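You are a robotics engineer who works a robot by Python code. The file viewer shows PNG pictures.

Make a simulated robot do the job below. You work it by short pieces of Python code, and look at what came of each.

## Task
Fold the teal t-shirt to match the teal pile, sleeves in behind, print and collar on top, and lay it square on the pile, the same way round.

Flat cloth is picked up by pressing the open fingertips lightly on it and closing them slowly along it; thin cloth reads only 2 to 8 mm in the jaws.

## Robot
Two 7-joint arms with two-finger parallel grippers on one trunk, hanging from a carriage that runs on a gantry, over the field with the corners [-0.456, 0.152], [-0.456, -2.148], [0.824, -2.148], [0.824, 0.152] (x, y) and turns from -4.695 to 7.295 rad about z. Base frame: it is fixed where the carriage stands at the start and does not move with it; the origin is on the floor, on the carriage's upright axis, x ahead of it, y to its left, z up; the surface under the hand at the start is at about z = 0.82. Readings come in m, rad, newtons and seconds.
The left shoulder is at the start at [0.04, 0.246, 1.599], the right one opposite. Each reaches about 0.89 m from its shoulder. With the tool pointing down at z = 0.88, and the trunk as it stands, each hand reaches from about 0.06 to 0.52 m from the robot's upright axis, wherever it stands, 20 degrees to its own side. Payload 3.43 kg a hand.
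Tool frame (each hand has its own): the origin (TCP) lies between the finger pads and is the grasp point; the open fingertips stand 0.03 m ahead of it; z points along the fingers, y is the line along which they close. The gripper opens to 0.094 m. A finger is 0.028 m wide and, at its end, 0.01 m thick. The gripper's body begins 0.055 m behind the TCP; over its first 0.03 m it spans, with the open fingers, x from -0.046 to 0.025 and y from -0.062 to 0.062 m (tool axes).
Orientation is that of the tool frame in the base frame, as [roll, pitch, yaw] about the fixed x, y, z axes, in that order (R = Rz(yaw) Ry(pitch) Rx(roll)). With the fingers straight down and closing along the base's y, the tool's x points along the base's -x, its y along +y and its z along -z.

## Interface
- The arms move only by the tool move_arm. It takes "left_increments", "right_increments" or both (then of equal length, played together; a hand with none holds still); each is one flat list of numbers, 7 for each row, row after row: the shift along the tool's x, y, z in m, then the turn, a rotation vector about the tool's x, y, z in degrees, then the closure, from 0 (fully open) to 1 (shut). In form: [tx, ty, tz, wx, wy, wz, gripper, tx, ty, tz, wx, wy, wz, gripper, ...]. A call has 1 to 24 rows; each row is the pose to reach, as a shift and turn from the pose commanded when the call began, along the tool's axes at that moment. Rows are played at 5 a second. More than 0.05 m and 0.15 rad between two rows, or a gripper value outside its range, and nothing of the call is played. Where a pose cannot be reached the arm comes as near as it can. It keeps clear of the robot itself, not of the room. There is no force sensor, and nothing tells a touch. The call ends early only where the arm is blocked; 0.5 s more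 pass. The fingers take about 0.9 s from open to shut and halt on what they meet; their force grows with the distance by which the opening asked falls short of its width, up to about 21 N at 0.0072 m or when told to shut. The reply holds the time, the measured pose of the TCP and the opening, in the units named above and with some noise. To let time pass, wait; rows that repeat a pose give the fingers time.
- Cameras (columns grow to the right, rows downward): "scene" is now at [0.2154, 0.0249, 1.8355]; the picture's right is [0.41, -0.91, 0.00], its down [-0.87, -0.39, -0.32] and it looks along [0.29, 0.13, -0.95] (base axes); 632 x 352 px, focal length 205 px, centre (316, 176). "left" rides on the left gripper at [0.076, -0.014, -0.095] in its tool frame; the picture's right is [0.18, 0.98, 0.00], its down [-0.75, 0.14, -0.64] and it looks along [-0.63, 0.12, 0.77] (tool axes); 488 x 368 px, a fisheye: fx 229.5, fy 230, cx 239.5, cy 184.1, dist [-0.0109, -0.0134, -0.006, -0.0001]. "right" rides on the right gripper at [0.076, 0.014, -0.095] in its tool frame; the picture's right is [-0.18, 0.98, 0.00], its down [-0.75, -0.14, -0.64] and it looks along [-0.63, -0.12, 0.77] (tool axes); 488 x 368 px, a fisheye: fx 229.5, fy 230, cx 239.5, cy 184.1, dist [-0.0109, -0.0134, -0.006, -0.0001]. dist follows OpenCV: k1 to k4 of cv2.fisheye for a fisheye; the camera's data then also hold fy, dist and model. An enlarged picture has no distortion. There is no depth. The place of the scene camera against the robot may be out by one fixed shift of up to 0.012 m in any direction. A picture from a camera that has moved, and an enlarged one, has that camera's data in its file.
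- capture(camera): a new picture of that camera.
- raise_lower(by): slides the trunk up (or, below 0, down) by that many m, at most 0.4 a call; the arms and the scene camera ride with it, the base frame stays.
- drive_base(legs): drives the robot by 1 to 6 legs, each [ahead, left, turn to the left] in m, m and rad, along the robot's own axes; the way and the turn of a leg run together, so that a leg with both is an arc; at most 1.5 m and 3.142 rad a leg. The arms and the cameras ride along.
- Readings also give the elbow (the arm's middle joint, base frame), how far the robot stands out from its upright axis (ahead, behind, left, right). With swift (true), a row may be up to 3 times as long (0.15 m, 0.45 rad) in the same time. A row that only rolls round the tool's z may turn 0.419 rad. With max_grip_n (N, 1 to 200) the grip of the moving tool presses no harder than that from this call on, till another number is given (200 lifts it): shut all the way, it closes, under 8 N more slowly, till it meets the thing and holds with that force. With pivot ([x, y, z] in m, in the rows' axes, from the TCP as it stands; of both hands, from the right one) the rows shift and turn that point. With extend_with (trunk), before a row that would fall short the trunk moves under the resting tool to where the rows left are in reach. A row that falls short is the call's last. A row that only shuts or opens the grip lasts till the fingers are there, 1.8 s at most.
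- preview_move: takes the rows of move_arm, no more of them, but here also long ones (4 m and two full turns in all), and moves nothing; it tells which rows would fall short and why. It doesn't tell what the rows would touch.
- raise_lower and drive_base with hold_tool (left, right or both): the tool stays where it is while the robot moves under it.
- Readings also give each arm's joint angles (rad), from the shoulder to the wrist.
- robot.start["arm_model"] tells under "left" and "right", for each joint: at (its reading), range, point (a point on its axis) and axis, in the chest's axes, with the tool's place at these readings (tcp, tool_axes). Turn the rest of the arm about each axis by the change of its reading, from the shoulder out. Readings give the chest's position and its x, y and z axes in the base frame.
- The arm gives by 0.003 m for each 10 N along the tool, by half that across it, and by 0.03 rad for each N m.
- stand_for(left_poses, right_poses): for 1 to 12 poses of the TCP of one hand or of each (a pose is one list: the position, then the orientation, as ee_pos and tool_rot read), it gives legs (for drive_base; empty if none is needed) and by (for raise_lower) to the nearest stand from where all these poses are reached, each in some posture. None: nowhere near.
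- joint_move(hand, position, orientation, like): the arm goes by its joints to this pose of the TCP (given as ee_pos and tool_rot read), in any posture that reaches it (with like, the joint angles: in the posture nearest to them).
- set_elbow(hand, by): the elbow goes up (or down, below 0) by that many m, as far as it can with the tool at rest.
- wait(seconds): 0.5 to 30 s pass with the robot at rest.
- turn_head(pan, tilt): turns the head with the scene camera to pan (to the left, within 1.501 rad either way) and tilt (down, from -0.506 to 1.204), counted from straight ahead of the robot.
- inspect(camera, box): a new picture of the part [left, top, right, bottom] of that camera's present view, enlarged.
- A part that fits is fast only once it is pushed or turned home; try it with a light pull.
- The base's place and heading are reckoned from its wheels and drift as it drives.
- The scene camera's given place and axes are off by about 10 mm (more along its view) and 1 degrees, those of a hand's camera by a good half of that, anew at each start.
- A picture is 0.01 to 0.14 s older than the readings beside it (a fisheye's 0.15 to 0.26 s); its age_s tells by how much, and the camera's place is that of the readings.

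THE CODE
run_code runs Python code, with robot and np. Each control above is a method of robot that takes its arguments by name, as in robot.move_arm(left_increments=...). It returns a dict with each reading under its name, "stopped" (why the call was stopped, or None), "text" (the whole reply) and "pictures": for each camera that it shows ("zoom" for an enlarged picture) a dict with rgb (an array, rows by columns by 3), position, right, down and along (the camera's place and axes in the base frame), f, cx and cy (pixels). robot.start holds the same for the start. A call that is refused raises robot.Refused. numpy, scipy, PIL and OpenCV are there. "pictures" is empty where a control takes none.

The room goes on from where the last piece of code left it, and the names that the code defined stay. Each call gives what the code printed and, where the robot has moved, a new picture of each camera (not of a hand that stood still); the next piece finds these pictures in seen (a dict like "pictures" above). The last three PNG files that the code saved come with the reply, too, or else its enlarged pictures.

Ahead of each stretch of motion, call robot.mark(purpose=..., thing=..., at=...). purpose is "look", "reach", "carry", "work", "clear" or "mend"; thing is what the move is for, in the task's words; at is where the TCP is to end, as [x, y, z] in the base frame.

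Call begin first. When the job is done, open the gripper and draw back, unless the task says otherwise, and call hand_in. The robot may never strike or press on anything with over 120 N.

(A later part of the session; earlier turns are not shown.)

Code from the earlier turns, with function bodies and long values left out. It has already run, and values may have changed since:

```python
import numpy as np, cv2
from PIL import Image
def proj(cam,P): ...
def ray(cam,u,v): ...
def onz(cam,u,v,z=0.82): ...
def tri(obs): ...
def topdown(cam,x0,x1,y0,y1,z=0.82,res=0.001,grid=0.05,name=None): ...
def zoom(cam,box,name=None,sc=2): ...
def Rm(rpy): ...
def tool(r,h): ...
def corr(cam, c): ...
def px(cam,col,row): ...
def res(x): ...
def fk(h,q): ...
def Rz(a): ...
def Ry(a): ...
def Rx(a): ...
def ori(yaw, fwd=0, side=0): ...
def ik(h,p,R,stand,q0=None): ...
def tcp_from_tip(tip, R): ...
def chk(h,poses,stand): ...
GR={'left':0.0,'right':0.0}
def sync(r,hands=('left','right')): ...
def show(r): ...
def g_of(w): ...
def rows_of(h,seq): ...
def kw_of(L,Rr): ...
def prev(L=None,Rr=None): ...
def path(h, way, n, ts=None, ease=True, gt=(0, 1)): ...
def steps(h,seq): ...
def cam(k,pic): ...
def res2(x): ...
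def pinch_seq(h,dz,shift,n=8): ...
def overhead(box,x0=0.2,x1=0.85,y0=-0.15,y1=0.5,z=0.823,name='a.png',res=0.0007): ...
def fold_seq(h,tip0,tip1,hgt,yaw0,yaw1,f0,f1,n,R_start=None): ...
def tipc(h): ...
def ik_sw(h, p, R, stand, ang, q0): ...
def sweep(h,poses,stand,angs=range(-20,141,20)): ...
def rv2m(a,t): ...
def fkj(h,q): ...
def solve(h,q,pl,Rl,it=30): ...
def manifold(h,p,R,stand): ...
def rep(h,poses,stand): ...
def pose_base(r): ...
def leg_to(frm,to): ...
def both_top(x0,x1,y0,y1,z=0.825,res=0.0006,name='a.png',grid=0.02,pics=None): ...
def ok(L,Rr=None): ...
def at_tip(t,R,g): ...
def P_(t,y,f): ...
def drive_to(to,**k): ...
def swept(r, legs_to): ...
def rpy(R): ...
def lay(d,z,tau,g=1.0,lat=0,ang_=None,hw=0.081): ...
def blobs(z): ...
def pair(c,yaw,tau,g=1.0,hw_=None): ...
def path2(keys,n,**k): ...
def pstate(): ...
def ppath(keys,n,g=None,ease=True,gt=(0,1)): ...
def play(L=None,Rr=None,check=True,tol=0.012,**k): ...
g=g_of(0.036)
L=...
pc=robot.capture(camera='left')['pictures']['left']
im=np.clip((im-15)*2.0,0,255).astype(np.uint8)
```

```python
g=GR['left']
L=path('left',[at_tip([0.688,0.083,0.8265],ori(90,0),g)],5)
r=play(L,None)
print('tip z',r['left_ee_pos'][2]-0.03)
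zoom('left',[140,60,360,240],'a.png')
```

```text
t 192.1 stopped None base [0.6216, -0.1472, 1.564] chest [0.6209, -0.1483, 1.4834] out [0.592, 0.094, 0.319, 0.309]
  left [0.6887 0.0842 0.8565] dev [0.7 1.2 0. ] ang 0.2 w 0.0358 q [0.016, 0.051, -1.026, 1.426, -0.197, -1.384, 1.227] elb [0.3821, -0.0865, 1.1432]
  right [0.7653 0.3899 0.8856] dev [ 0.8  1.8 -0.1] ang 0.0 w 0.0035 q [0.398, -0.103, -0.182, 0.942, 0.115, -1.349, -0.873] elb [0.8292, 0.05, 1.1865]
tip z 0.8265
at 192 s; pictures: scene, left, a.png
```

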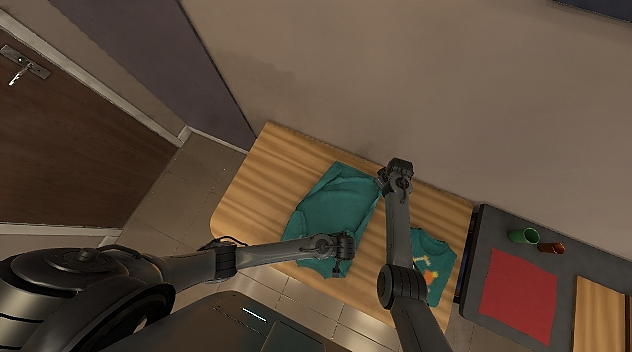

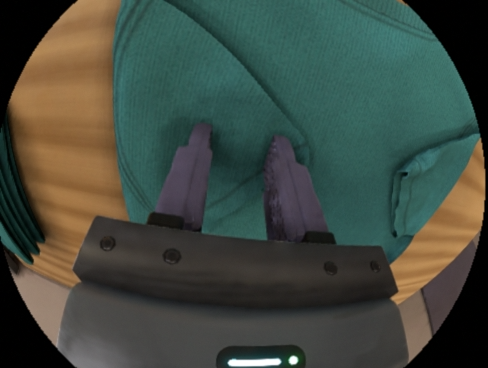

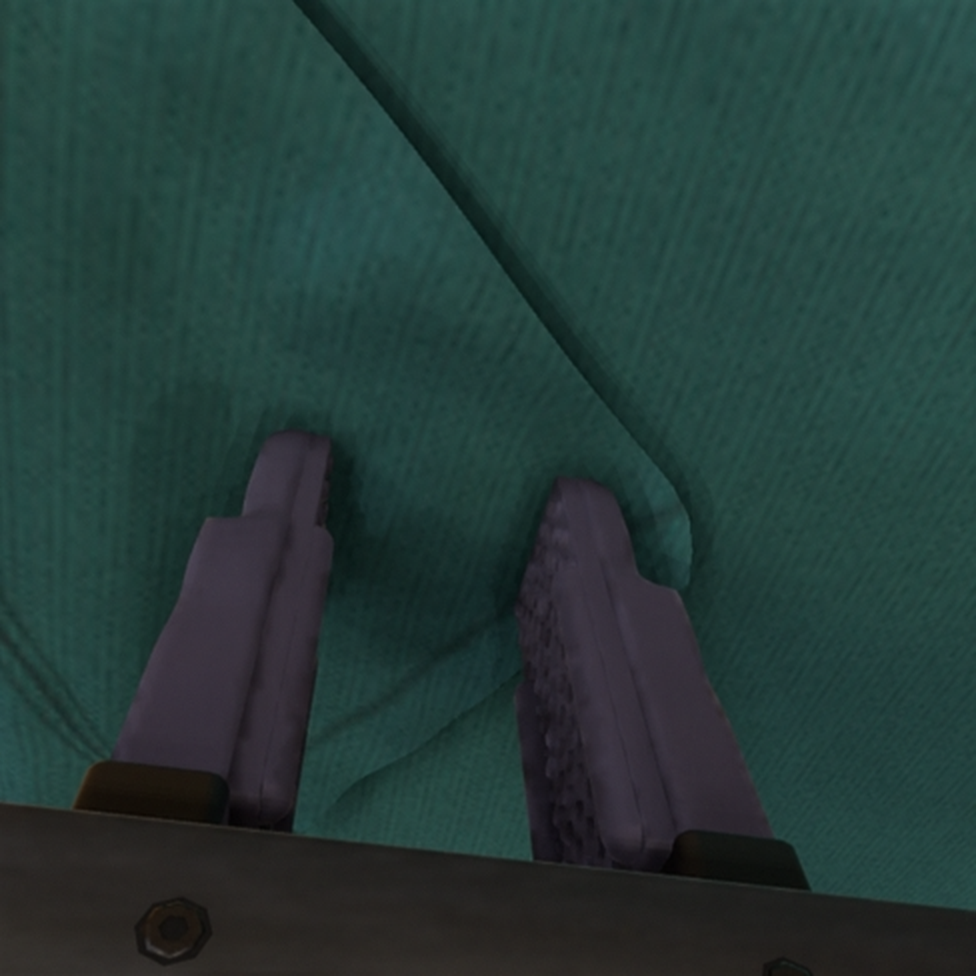

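```python
L=pinch_seq('left',-0.0007,[0,0,0],n=7)
r=play(L,None)
print('tip z',r['left_ee_pos'][2]-0.03)
zoom('left',[140,60,360,240],'a.png')
```

```text
t 195.9 stopped None base [0.6216, -0.1472, 1.564] chest [0.6209, -0.1483, 1.4834] out [0.592, 0.094, 0.319, 0.309]
  left [0.689  0.0834 0.8549] dev [ 1.   0.4 -0.9] ang 0.2 w 0.0023 q [0.016, 0.052, -1.028, 1.422, -0.195, -1.381, 1.225] elb [0.3821, -0.0865, 1.1432]
  right [0.7653 0.3899 0.8855] dev [ 0.8  1.8 -0.2] ang 0.0 w 0.0035 q [0.398, -0.103, -0.182, 0.942, 0.115, -1.349, -0.873] elb [0.8292, 0.05, 1.1865]
tip z 0.8249
at 196 s; pictures: scene, left, a.png
```

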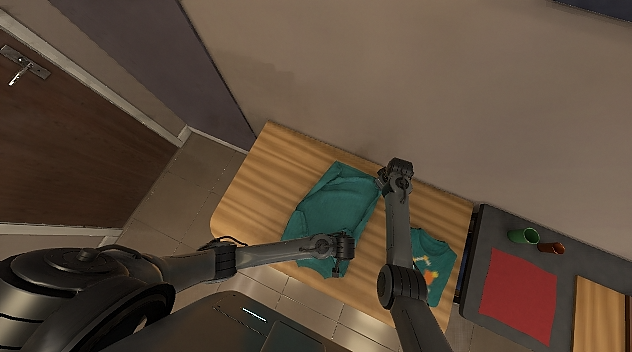

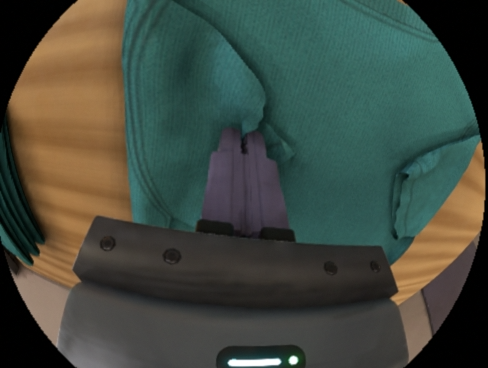

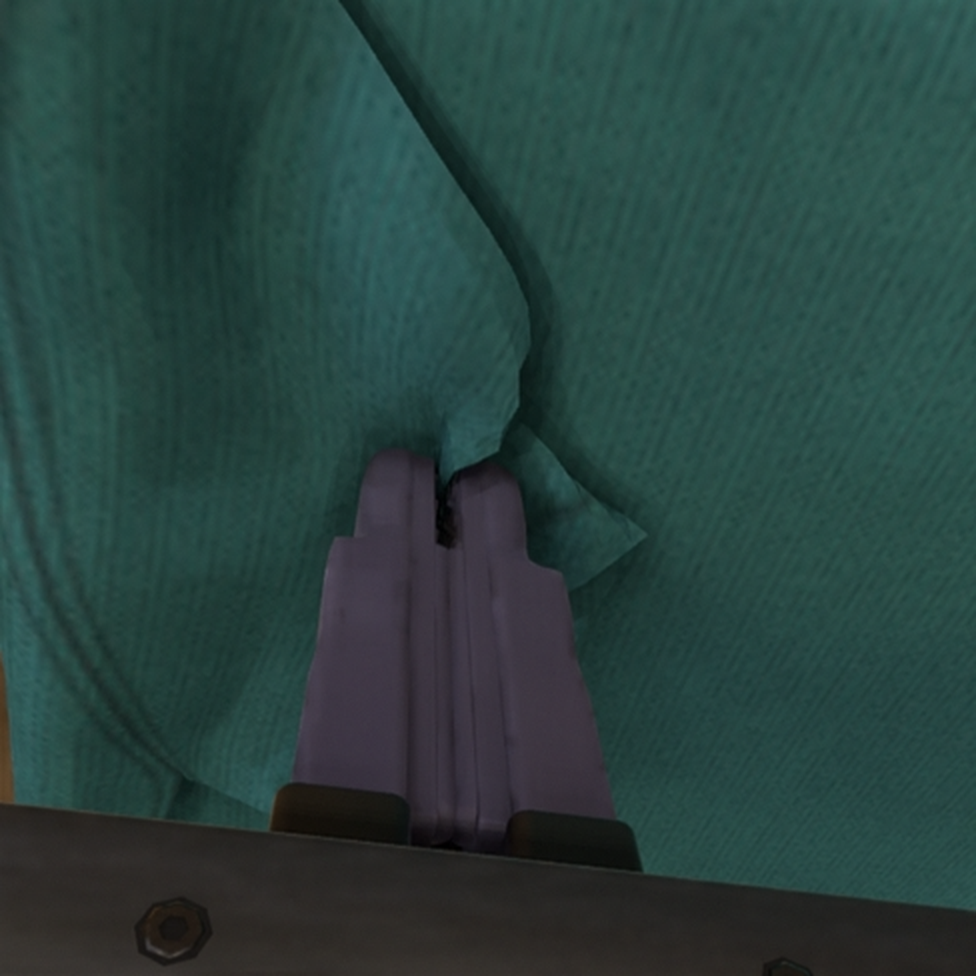

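```python
L=path('left',[at_tip([0.678,0.083,0.843],ori(90,0),1),at_tip([0.655,0.083,0.848],ori(90,0),1),at_tip([0.638,0.083,0.838],ori(90,0),1)],8)
Rr=path('right',[at_tip([0.757,0.38,0.853],ori(145,0),1)],8)
robot.mark(purpose='work',thing='teal t-shirt (fold right sleeve in)',at=L[-1][0].tolist())
r=play(L,Rr)
zc=overhead([240,130,400,310],x0=0.35,x1=0.9,y0=-0.15,y1=0.48,z=0.826,name='a.png',res=0.0007)
pc=robot.capture(camera='left')['pictures']['left']
topdown(cam('left',pc),0.44,0.84,-0.1,0.3,z=0.828,res=0.0005,name='b.png',grid=0.02)
```

```text
t 198.0 stopped None base [0.6216, -0.1472, 1.564] chest [0.621, -0.1483, 1.4834] out [0.584, 0.094, 0.349, 0.309]
  left [0.6391 0.0838 0.8682] dev [1.1 0.8 0.2] ang 0.2 w 0.0023 q [-0.066, 0.157, -0.93, 1.585, -0.236, -1.414, 1.176] elb [0.3466, -0.1125, 1.1425]
  right [0.7557 0.382  0.8834] dev [-1.3  2.   0.4] ang 0.2 w 0.0035 q [0.375, -0.106, -0.201, 0.965, 0.126, -1.353, -0.862] elb [0.826, 0.0443, 1.1802]
at 198 s; pictures: scene, right, left, a.png, b.png
```

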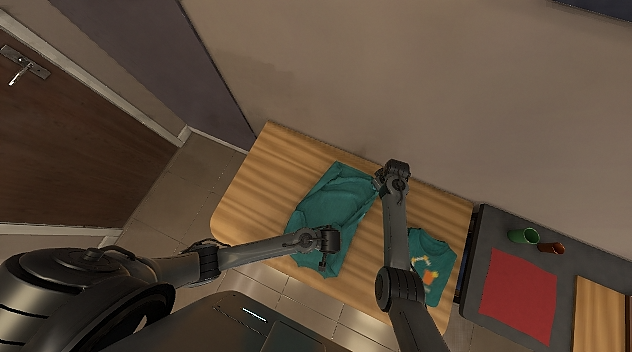

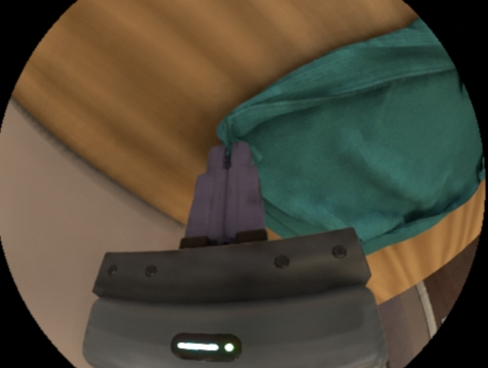

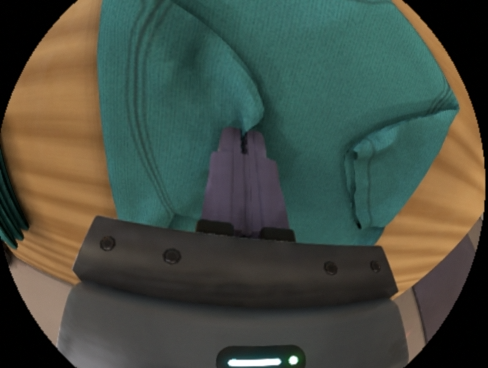

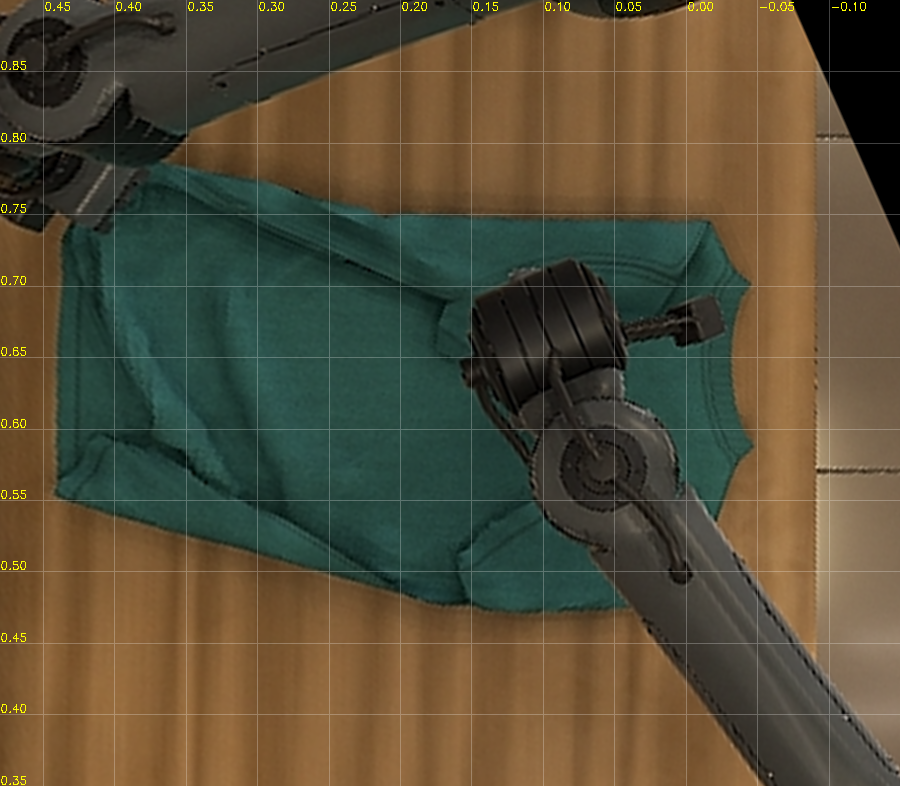

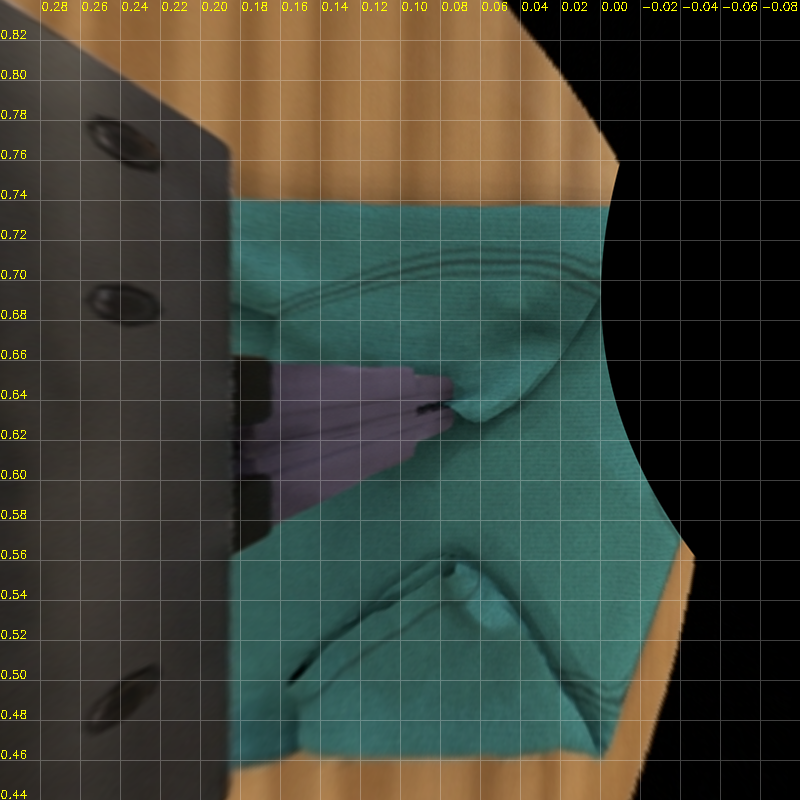

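```python
R0=ori(90,0)
L=path('left',[at_tip([0.635,0.083,0.828],R0,1)],2,ease=False)
for i,(w,dx) in enumerate([(0.010,-0.004),(0.02,-0.009),(0.03,-0.014),(0.036,-0.017),(0.036,-0.018),(0.036,-0.018)]):
    L.append(at_tip([0.635+dx,0.083,0.828],R0,g_of(w)))
robot.mark(purpose='clear',thing='teal t-shirt (let go of right sleeve)',at=L[-1][0].tolist())
r=play(L,None)
zoom('left',[140,60,360,240],'b.png')
g=g_of(0.036)
L=path('left',[at_tip([0.615,0.09,0.862],R0,g),at_tip([0.595,0.24,0.885],ori(90,0),g),at_tip([0.58,0.385,0.868],ori(90,0),g)],12)
print(steps('left',L)); prev(L,None)
```

```text
t 200.0 stopped None base [0.6216, -0.1472, 1.564] chest [0.621, -0.1483, 1.4834] out [0.584, 0.094, 0.364, 0.309]
  left [0.6173 0.0829 0.858 ] dev [ 0.3 -0.1  0. ] ang 0.3 w 0.0361 q [-0.091, 0.195, -0.897, 1.597, -0.246, -1.375, 1.159] elb [0.3336, -0.1175, 1.1438]
  right [0.7559 0.3819 0.8834] dev [-1.1  1.9  0.4] ang 0.1 w 0.0035 q [0.375, -0.106, -0.201, 0.965, 0.126, -1.353, -0.862] elb [0.826, 0.0443, 1.1802]
(np.float64(0.042319779520062294), 1.110223024625156e-16)
every row is in reach
at 200 s; pictures: scene, left, b.png
```

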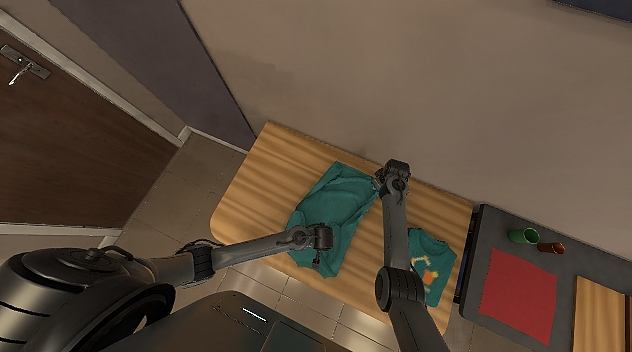

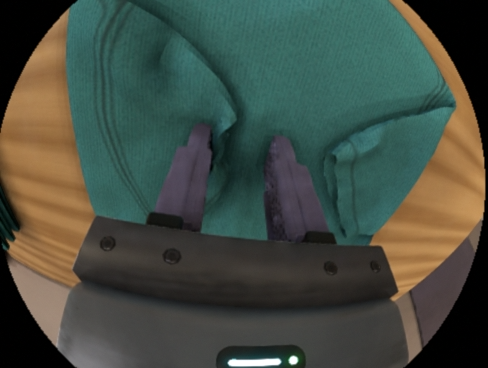

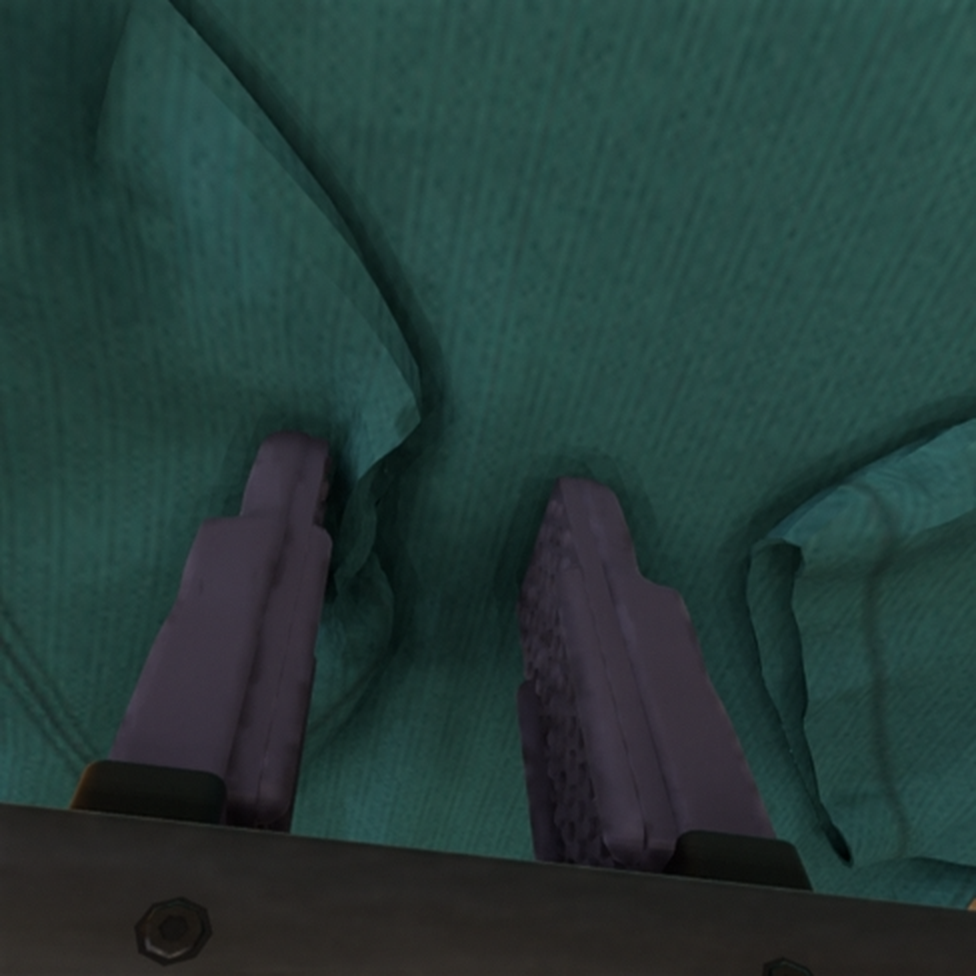

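```python
g=g_of(0.034)
L=path('left',[at_tip([0.615,0.09,0.862],R0,GR['left']),at_tip([0.595,0.24,0.885],ori(90,0),GR['left']),at_tip([0.58,0.394,0.856],ori(90,0),GR['left'])],12)
robot.mark(purpose='mend',thing='teal t-shirt (left hem corner, to untuck the back hem)',at=[0.58,0.397,0.854])
r=play(L,None)
zc=overhead([240,130,400,310],x0=0.35,x1=0.9,y0=-0.15,y1=0.48,z=0.826,name='a.png',res=0.0007)
pc=robot.capture(camera='left')['pictures']['left']
topdown(cam('left',pc),0.46,0.76,0.25,0.5,z=0.826,res=0.0004,name='b.png',grid=0.02)
zoom('left',[120,40,380,240],'c.png')
```

```text
t 202.9 stopped None base [0.6216, -0.1472, 1.564] chest [0.621, -0.1483, 1.4831] out [0.598, 0.094, 0.311, 0.309]
  left [0.5818 0.3952 0.887 ] dev [1.8 1.2 1. ] ang 0.2 w 0.036 q [0.579, -0.14, -0.41, 0.672, -0.351, -1.236, 0.757] elb [0.4358, 0.0978, 1.2179]
  right [0.756  0.3818 0.8833] dev [-1.   1.8  0.3] ang 0.1 w 0.0035 q [0.375, -0.106, -0.201, 0.967, 0.126, -1.353, -0.862] elb [0.826, 0.0443, 1.1802]
at 203 s; pictures: scene, left, a.png, b.png, c.png
```

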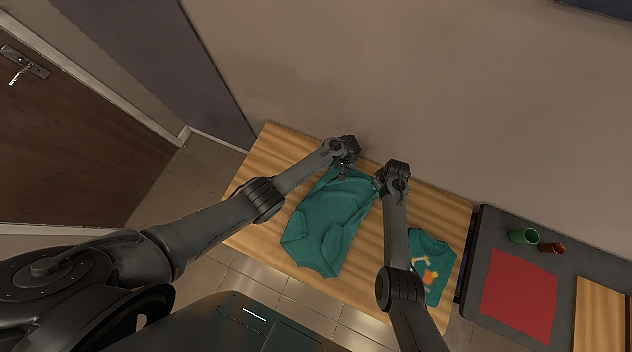

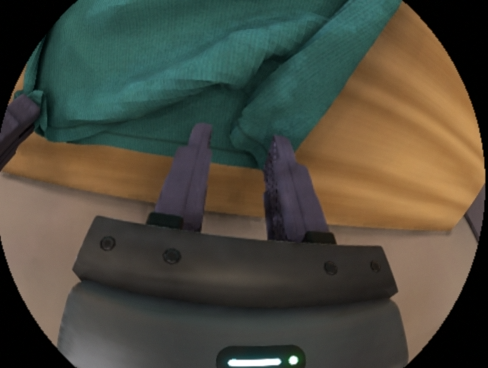

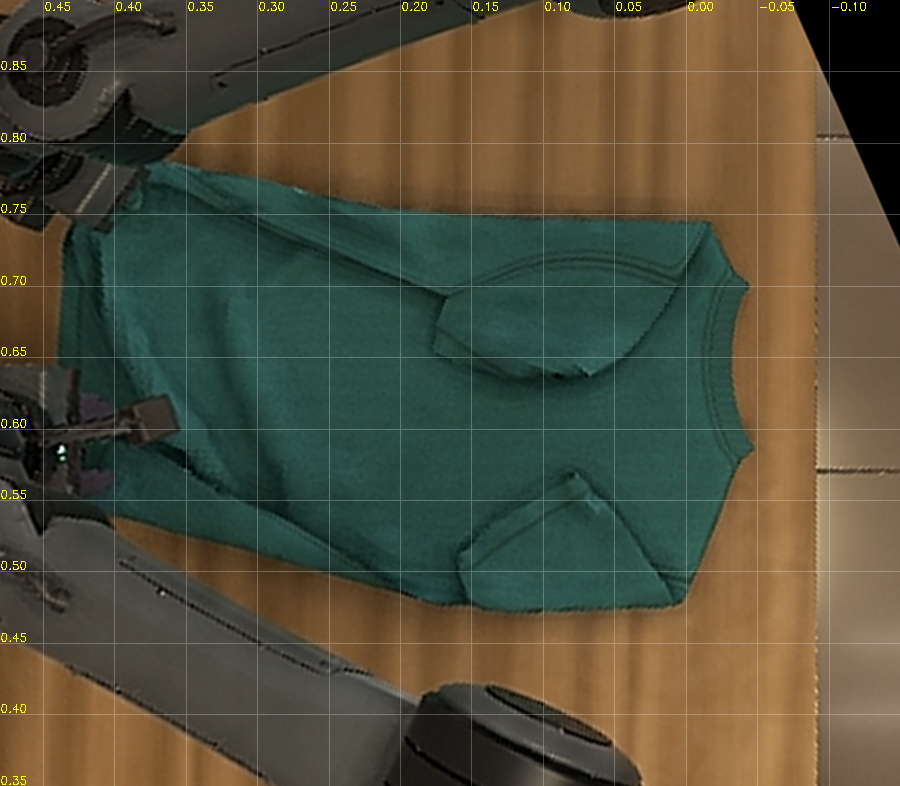

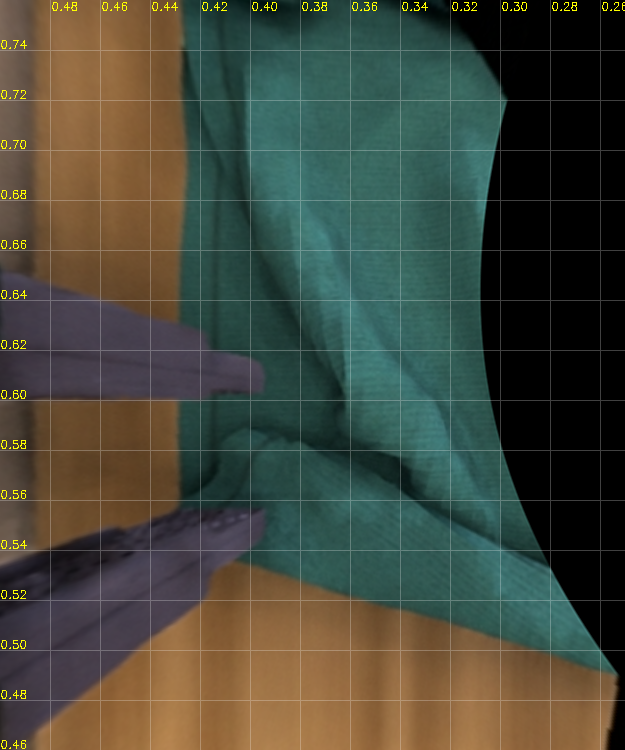

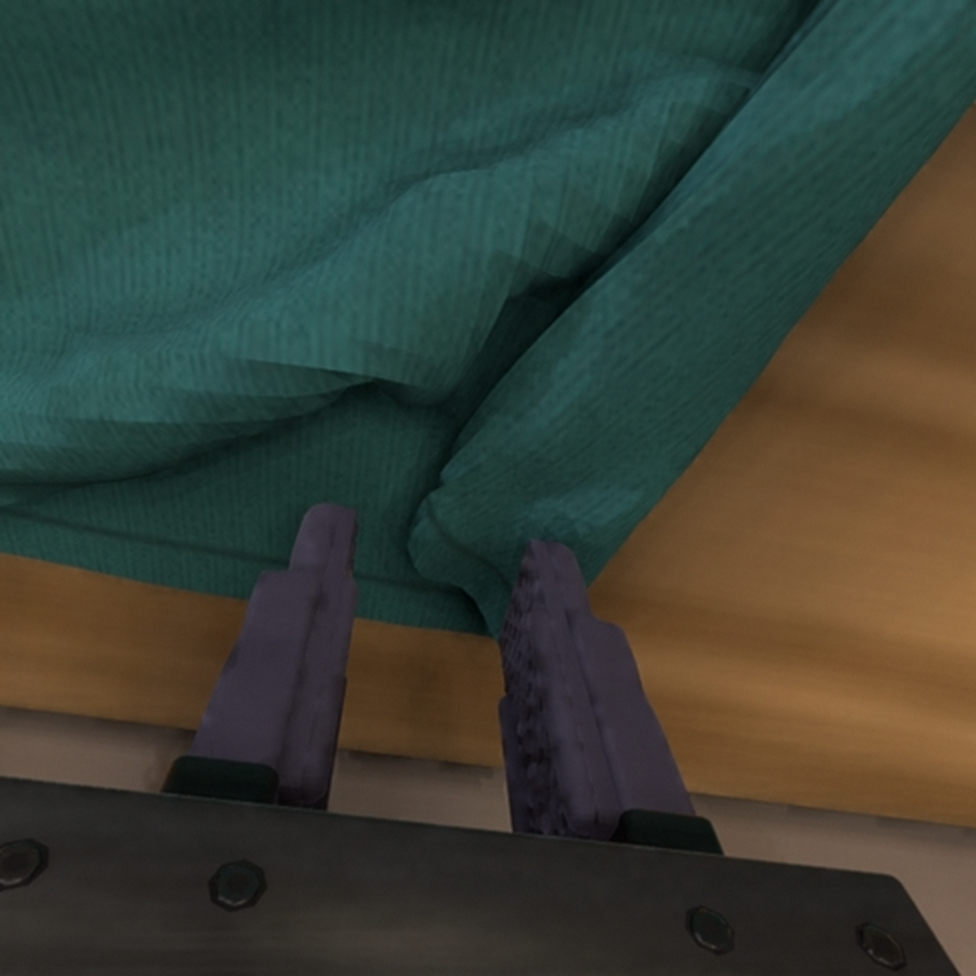

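```python
L=path('left',[at_tip([0.574,0.394,0.823],ori(90,0),g_of(0.046))],5,gt=(0,0.4))
L+=[L[-1]]
r=play(L,None)
L=pinch_seq('left',0,[-0.018,0,0],n=8)
r=play(L,None)
print('tip z',r['left_ee_pos'][2]-0.03)
zoom('left',[120,40,380,240],'c.png')
```

```text
t 204.2 stopped None base [0.6216, -0.1472, 1.564] chest [0.6209, -0.1481, 1.4831] out [0.597, 0.094, 0.313, 0.309]
  left [0.5761 0.395  0.8551] dev [2.1 1.  2.1] ang 0.2 w 0.0463 q [0.658, -0.173, -0.424, 0.429, -0.276, -1.08, 0.689] elb [0.446, 0.1183, 1.2369]
  right [0.7559 0.382  0.8833] dev [-1.1  2.   0.3] ang 0.2 w 0.0035 q [0.374, -0.106, -0.201, 0.967, 0.126, -1.353, -0.862] elb [0.8246, 0.0382, 1.1832]
t 206.8 stopped None base [0.6216, -0.1472, 1.564] chest [0.621, -0.1481, 1.4831] out [0.598, 0.094, 0.311, 0.309]
  left [0.5581 0.3953 0.8547] dev [2.1 1.3 1.7] ang 0.3 w 0.0029 q [0.634, -0.136, -0.41, 0.489, -0.311, -1.101, 0.691] elb [0.4342, 0.1118, 1.2314]
  right [0.7559 0.382  0.8833] dev [-1.1  2.   0.3] ang 0.2 w 0.0035 q [0.374, -0.106, -0.201, 0.969, 0.126, -1.353, -0.862] elb [0.8246, 0.0382, 1.1832]
tip z 0.8247
at 207 s; pictures: scene, left, c.png
```

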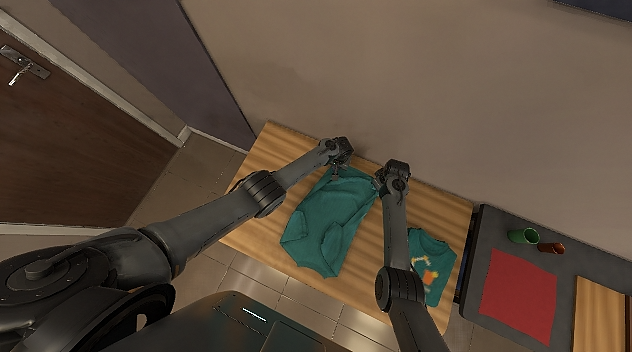

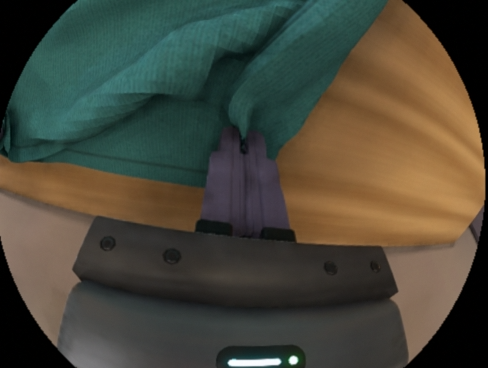

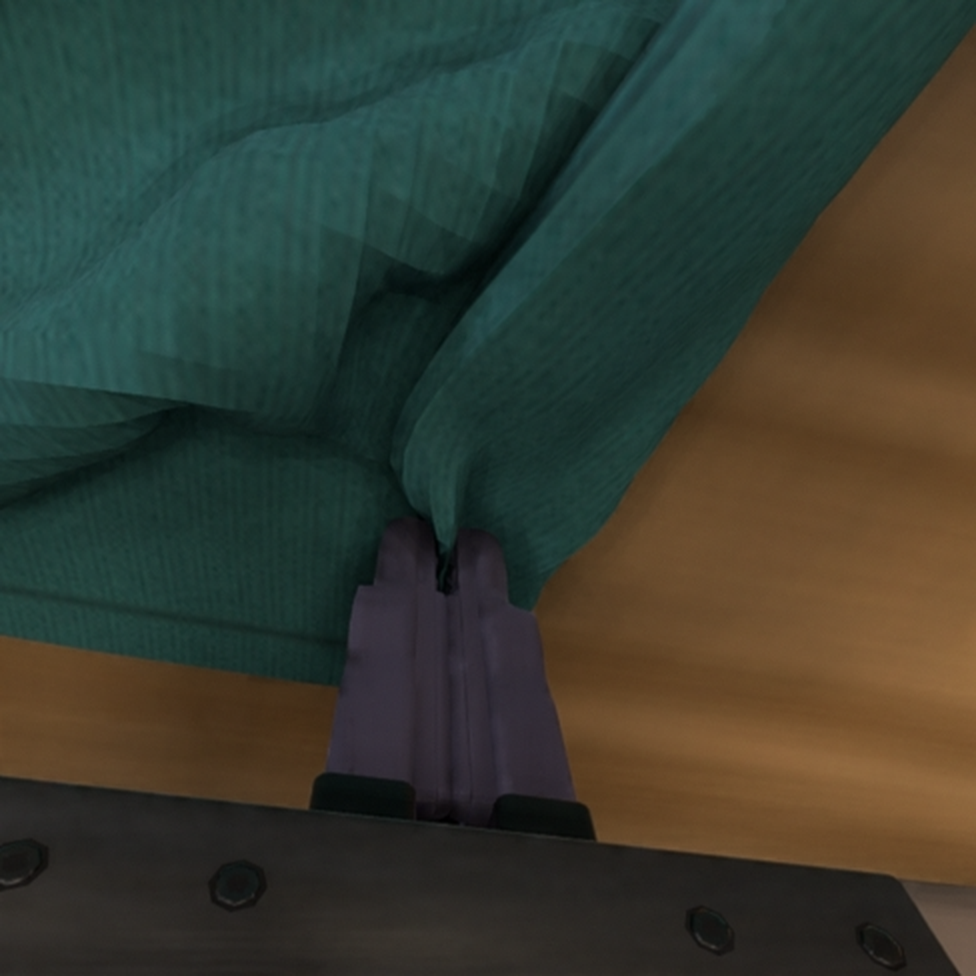

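```python
L=path('left',[at_tip([0.548,0.396,0.85],ori(90,0),1),at_tip([0.522,0.40,0.858],ori(90,0),1),at_tip([0.50,0.402,0.85],ori(90,0),1)],8)
Rr=path('right',[at_tip([0.765,0.386,0.85],ori(145,0),1)],8)
robot.mark(purpose='mend',thing='teal t-shirt (draw hem taut)',at=L[-1][0].tolist())
r=play(L,Rr)
zc=overhead([240,130,400,310],x0=0.35,x1=0.9,y0=-0.15,y1=0.48,z=0.826,name='a.png',res=0.0007)
z1=zoom('scene',[320,150,390,200],'b.png')
zoom('left',[60,20,320,220],'c.png')
```

```text
t 208.7 stopped None base [0.6216, -0.1472, 1.564] chest [0.6208, -0.1483, 1.4831] out [0.605, 0.094, 0.305, 0.309]
  left [0.5003 0.4039 0.8795] dev [ 0.3  1.9 -0.5] ang 0.2 w 0.0029 q [0.538, -0.024, -0.309, 0.75, -0.443, -1.243, 0.703] elb [0.3954, 0.0925, 1.2083]
  right [0.7657 0.3856 0.8788] dev [ 0.7 -0.4 -1.2] ang 0.1 w 0.0035 q [0.394, -0.103, -0.182, 0.929, 0.112, -1.333, -0.867] elb [0.829, 0.0505, 1.1837]
at 209 s; pictures: scene, right, left, a.png, b.png, c.png
```

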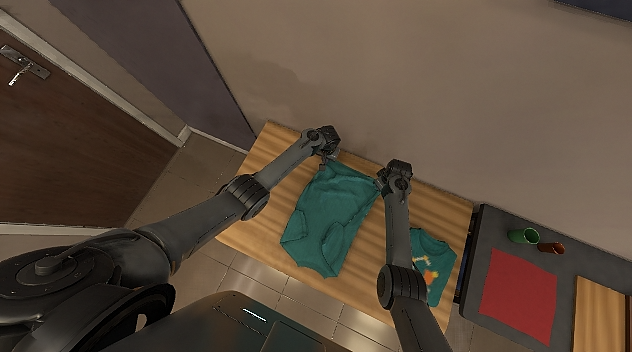

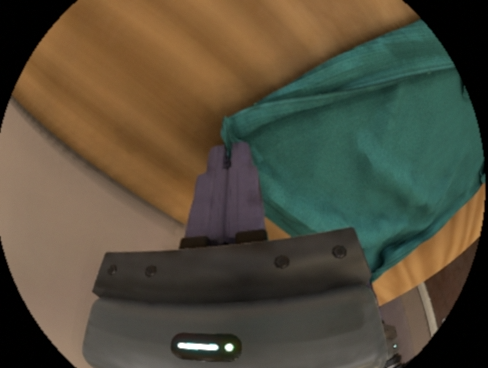

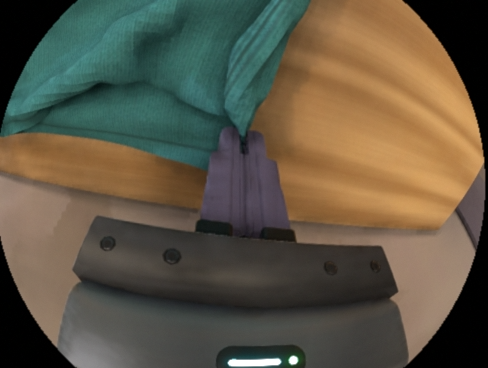

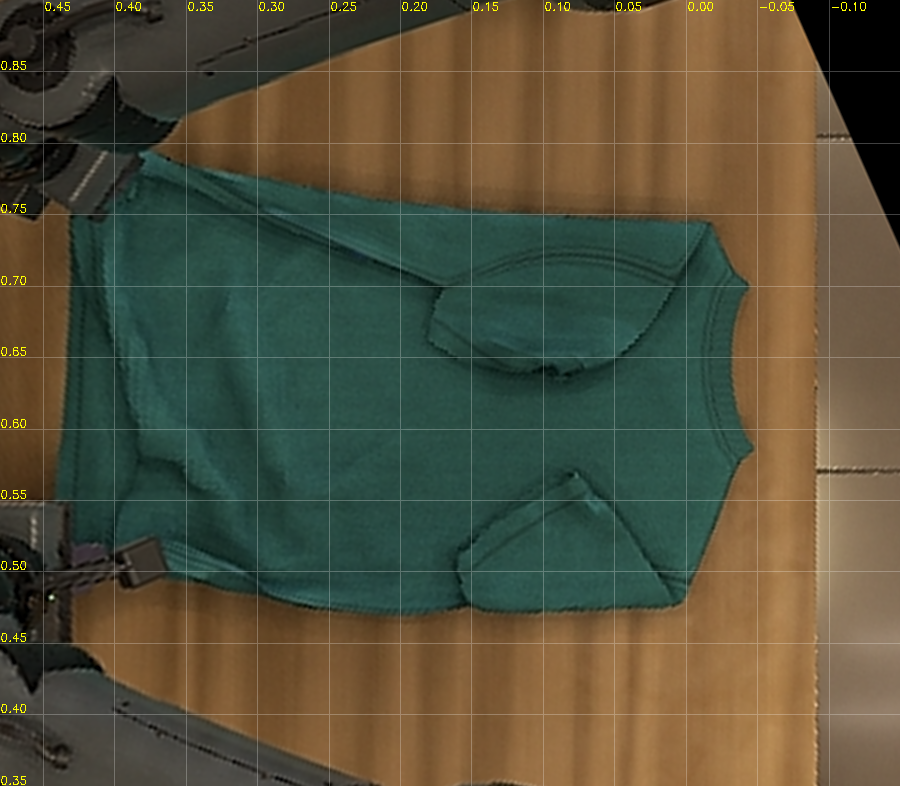

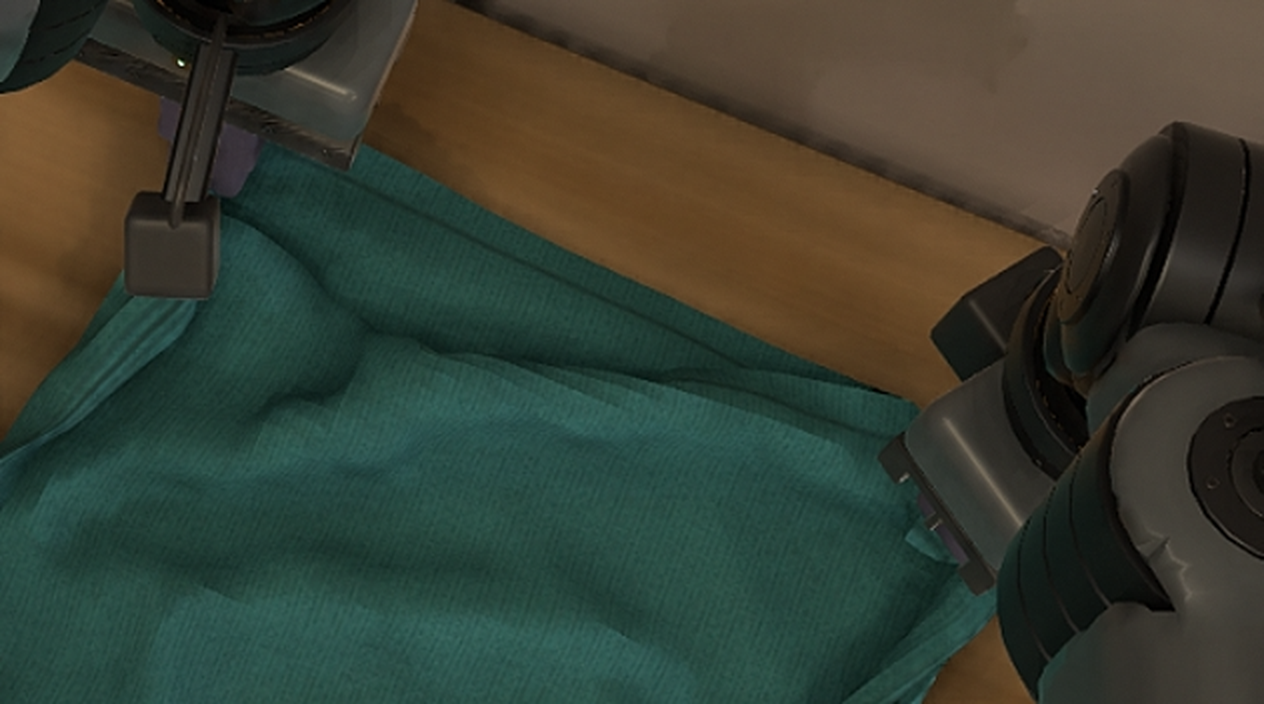

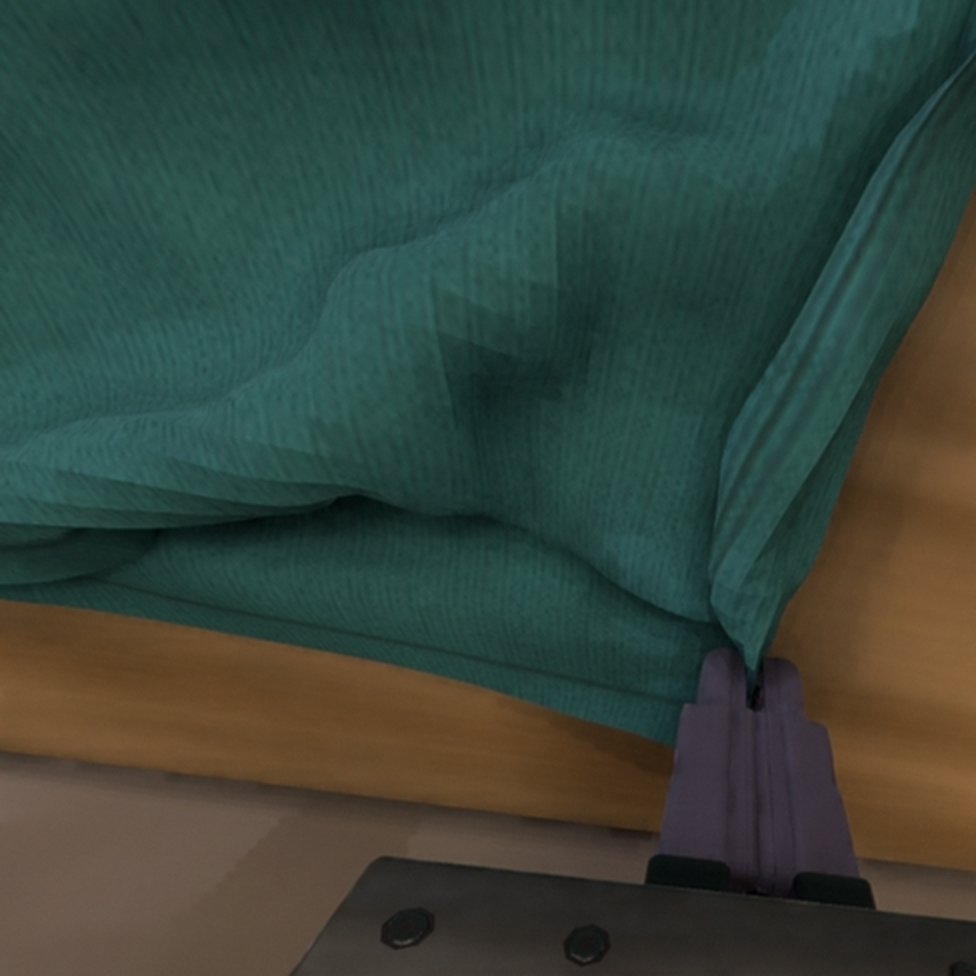

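```python
Rr=path('right',[at_tip([0.752,0.39,0.864],ori(118,0),1),at_tip([0.727,0.397,0.864],ori(80,0),1),at_tip([0.704,0.402,0.842],ori(45,0),1)],17)
L=path('left',[at_tip([0.50,0.402,0.838],ori(90,0),1)],17)
print(steps('right',Rr))
robot.mark(purpose='work',thing='teal t-shirt (fold right side in at the hem)',at=Rr[-1][0].tolist())
r=play(L,Rr)
zc=overhead([240,130,400,310],x0=0.35,x1=0.9,y0=-0.15,y1=0.48,z=0.826,name='a.png',res=0.0007)
both_top(0.46,0.82,0.2,0.48,z=0.826,res=0.0006,name='b.png')
zoom('right',[100,20,380,240],'c.png')
```

```text
(np.float64(0.0062370046608403295), 0.14875993820109704)
t 214.1 stopped None base [0.6216, -0.1472, 1.564] chest [0.6215, -0.1479, 1.4824] out [0.605, 0.094, 0.306, 0.313]
  left [0.5017 0.4031 0.8677] dev [ 1.7  1.1 -0.3] ang 0.2 w 0.0028 q [0.559, -0.03, -0.328, 0.684, -0.415, -1.196, 0.686] elb [0.3962, 0.0964, 1.21]
  right [0.7029 0.4029 0.8714] dev [-1.1  0.9 -0.6] ang 0.1 w 0.0036 q [0.545, -0.175, -0.258, 0.654, 0.04, -1.225, 1.054] elb [0.8016, 0.0867, 1.2131]
at 214 s; pictures: scene, right, left, a.png, b.png, c.png
```

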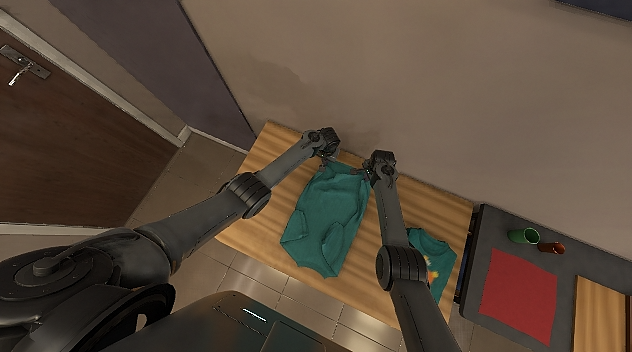

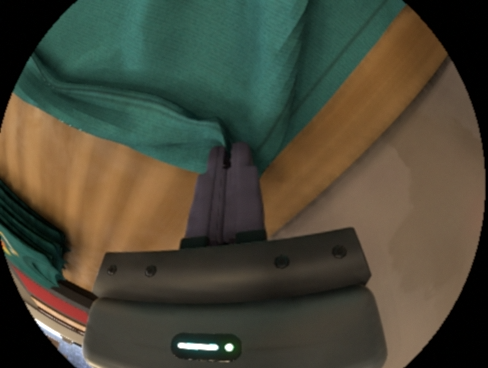

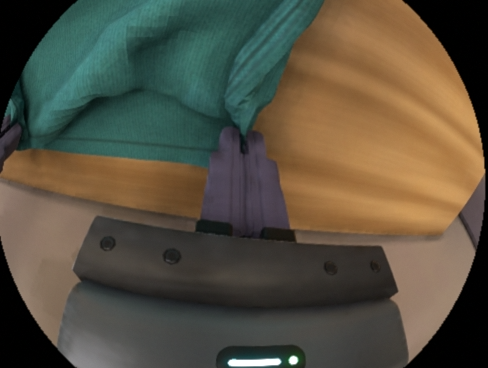

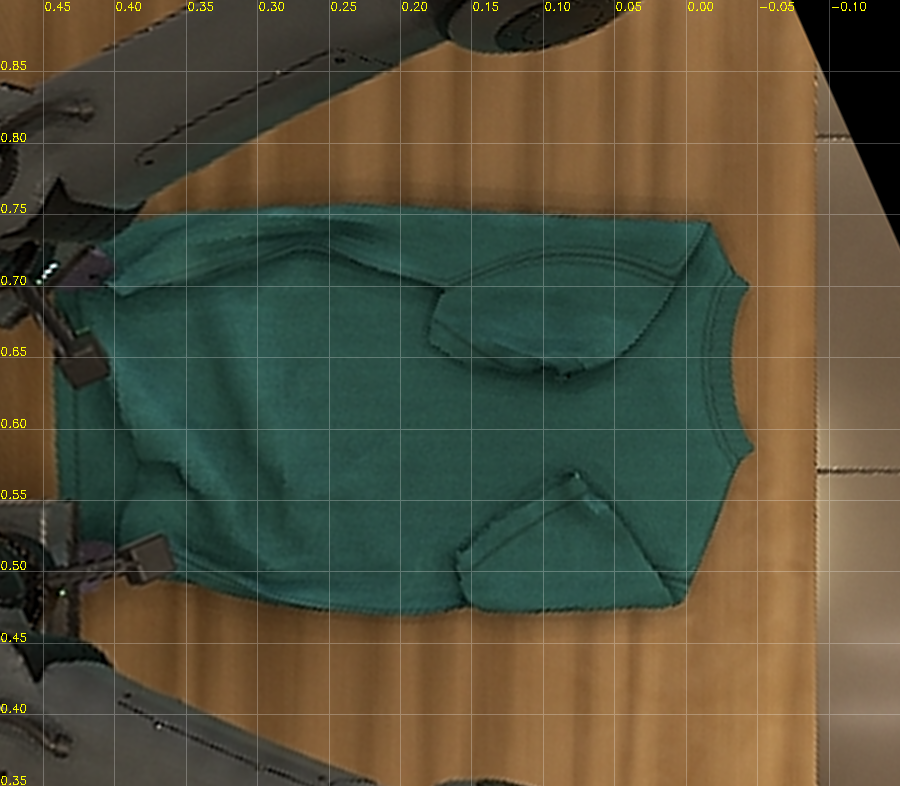

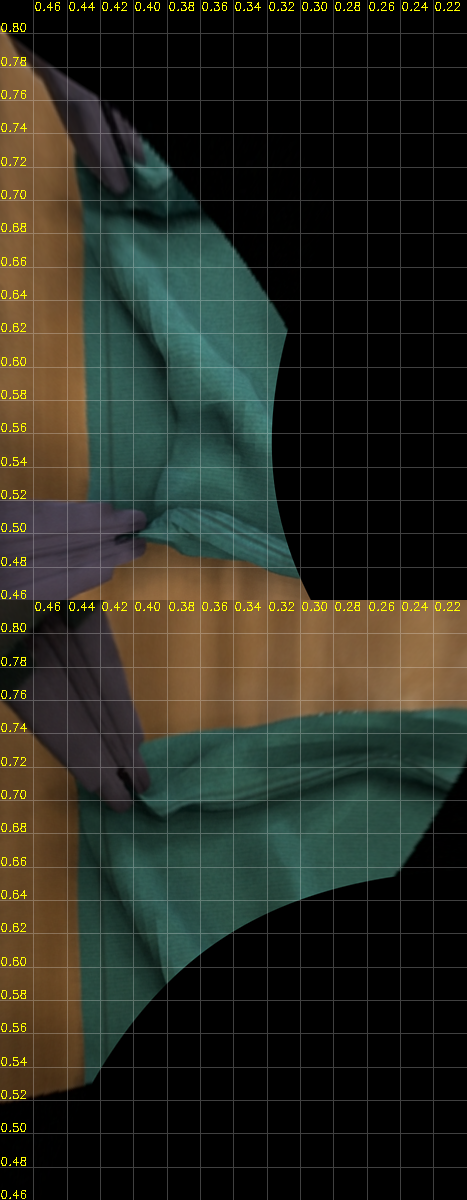

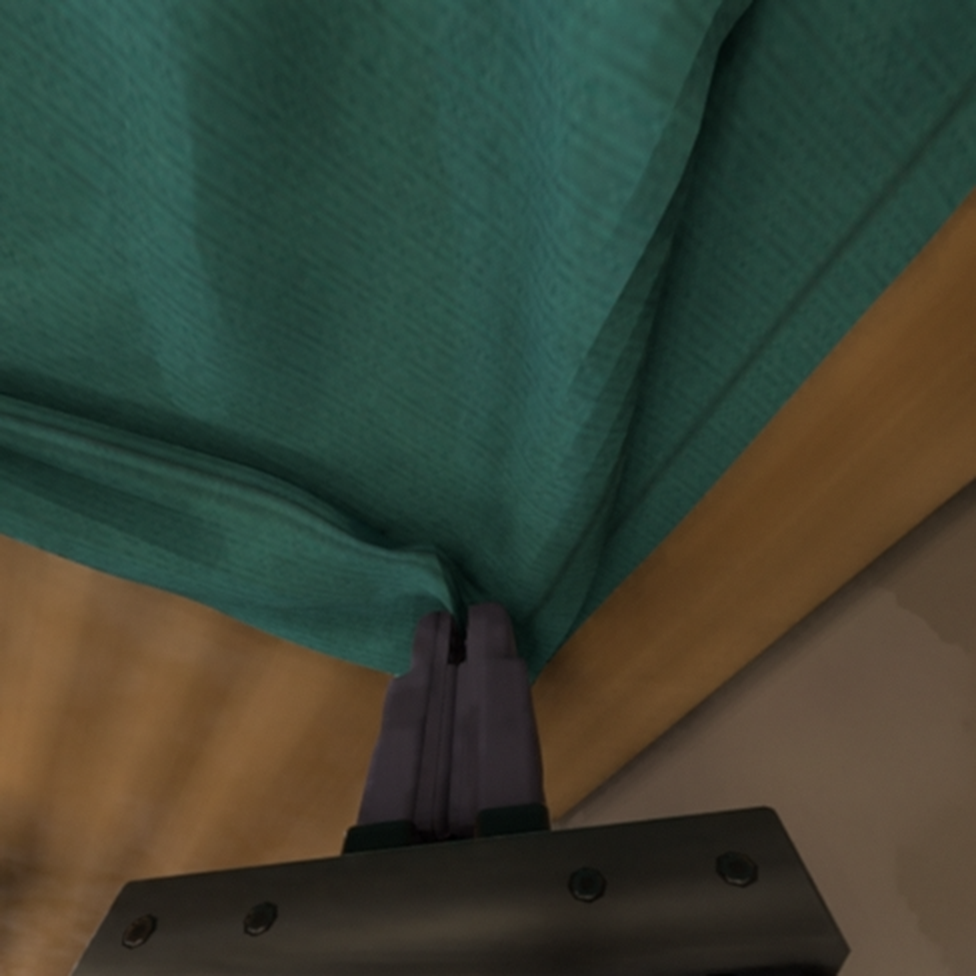

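```python
Rt=Rx(6)@ori(45,0)
print((Rt@[0,0,1]).round(3))
Rr=path('right',[at_tip([0.699,0.414,0.841],Rx(4)@ori(45,0),1),at_tip([0.696,0.422,0.833],Rt,1)],5)
robot.mark(purpose='work',thing='teal t-shirt (straighten right flap)',at=Rr[-1][0].tolist())
r=play(None,Rr)
zc=overhead([240,130,400,310],x0=0.35,x1=0.9,y0=-0.15,y1=0.48,z=0.826,name='a.png',res=0.0007)
zoom('right',[40,20,380,240],'c.png')
```

```text
[ 0.     0.105 -0.995]
t 215.5 stopped None base [0.6216, -0.1472, 1.564] chest [0.6215, -0.1479, 1.4824] out [0.614, 0.094, 0.306, 0.313]
  left [0.5016 0.4031 0.8677] dev [ 1.6  1.1 -0.3] ang 0.2 w 0.0028 q [0.559, -0.03, -0.328, 0.684, -0.415, -1.196, 0.686] elb [0.3962, 0.0964, 1.21]
  right [0.6972 0.4191 0.8638] dev [1.2 0.2 1. ] ang 0.2 w 0.0036 q [0.565, -0.183, -0.29, 0.588, 0.063, -1.077, 1.07] elb [0.7972, 0.092, 1.22]
at 215 s; pictures: scene, right, a.png, c.png
```

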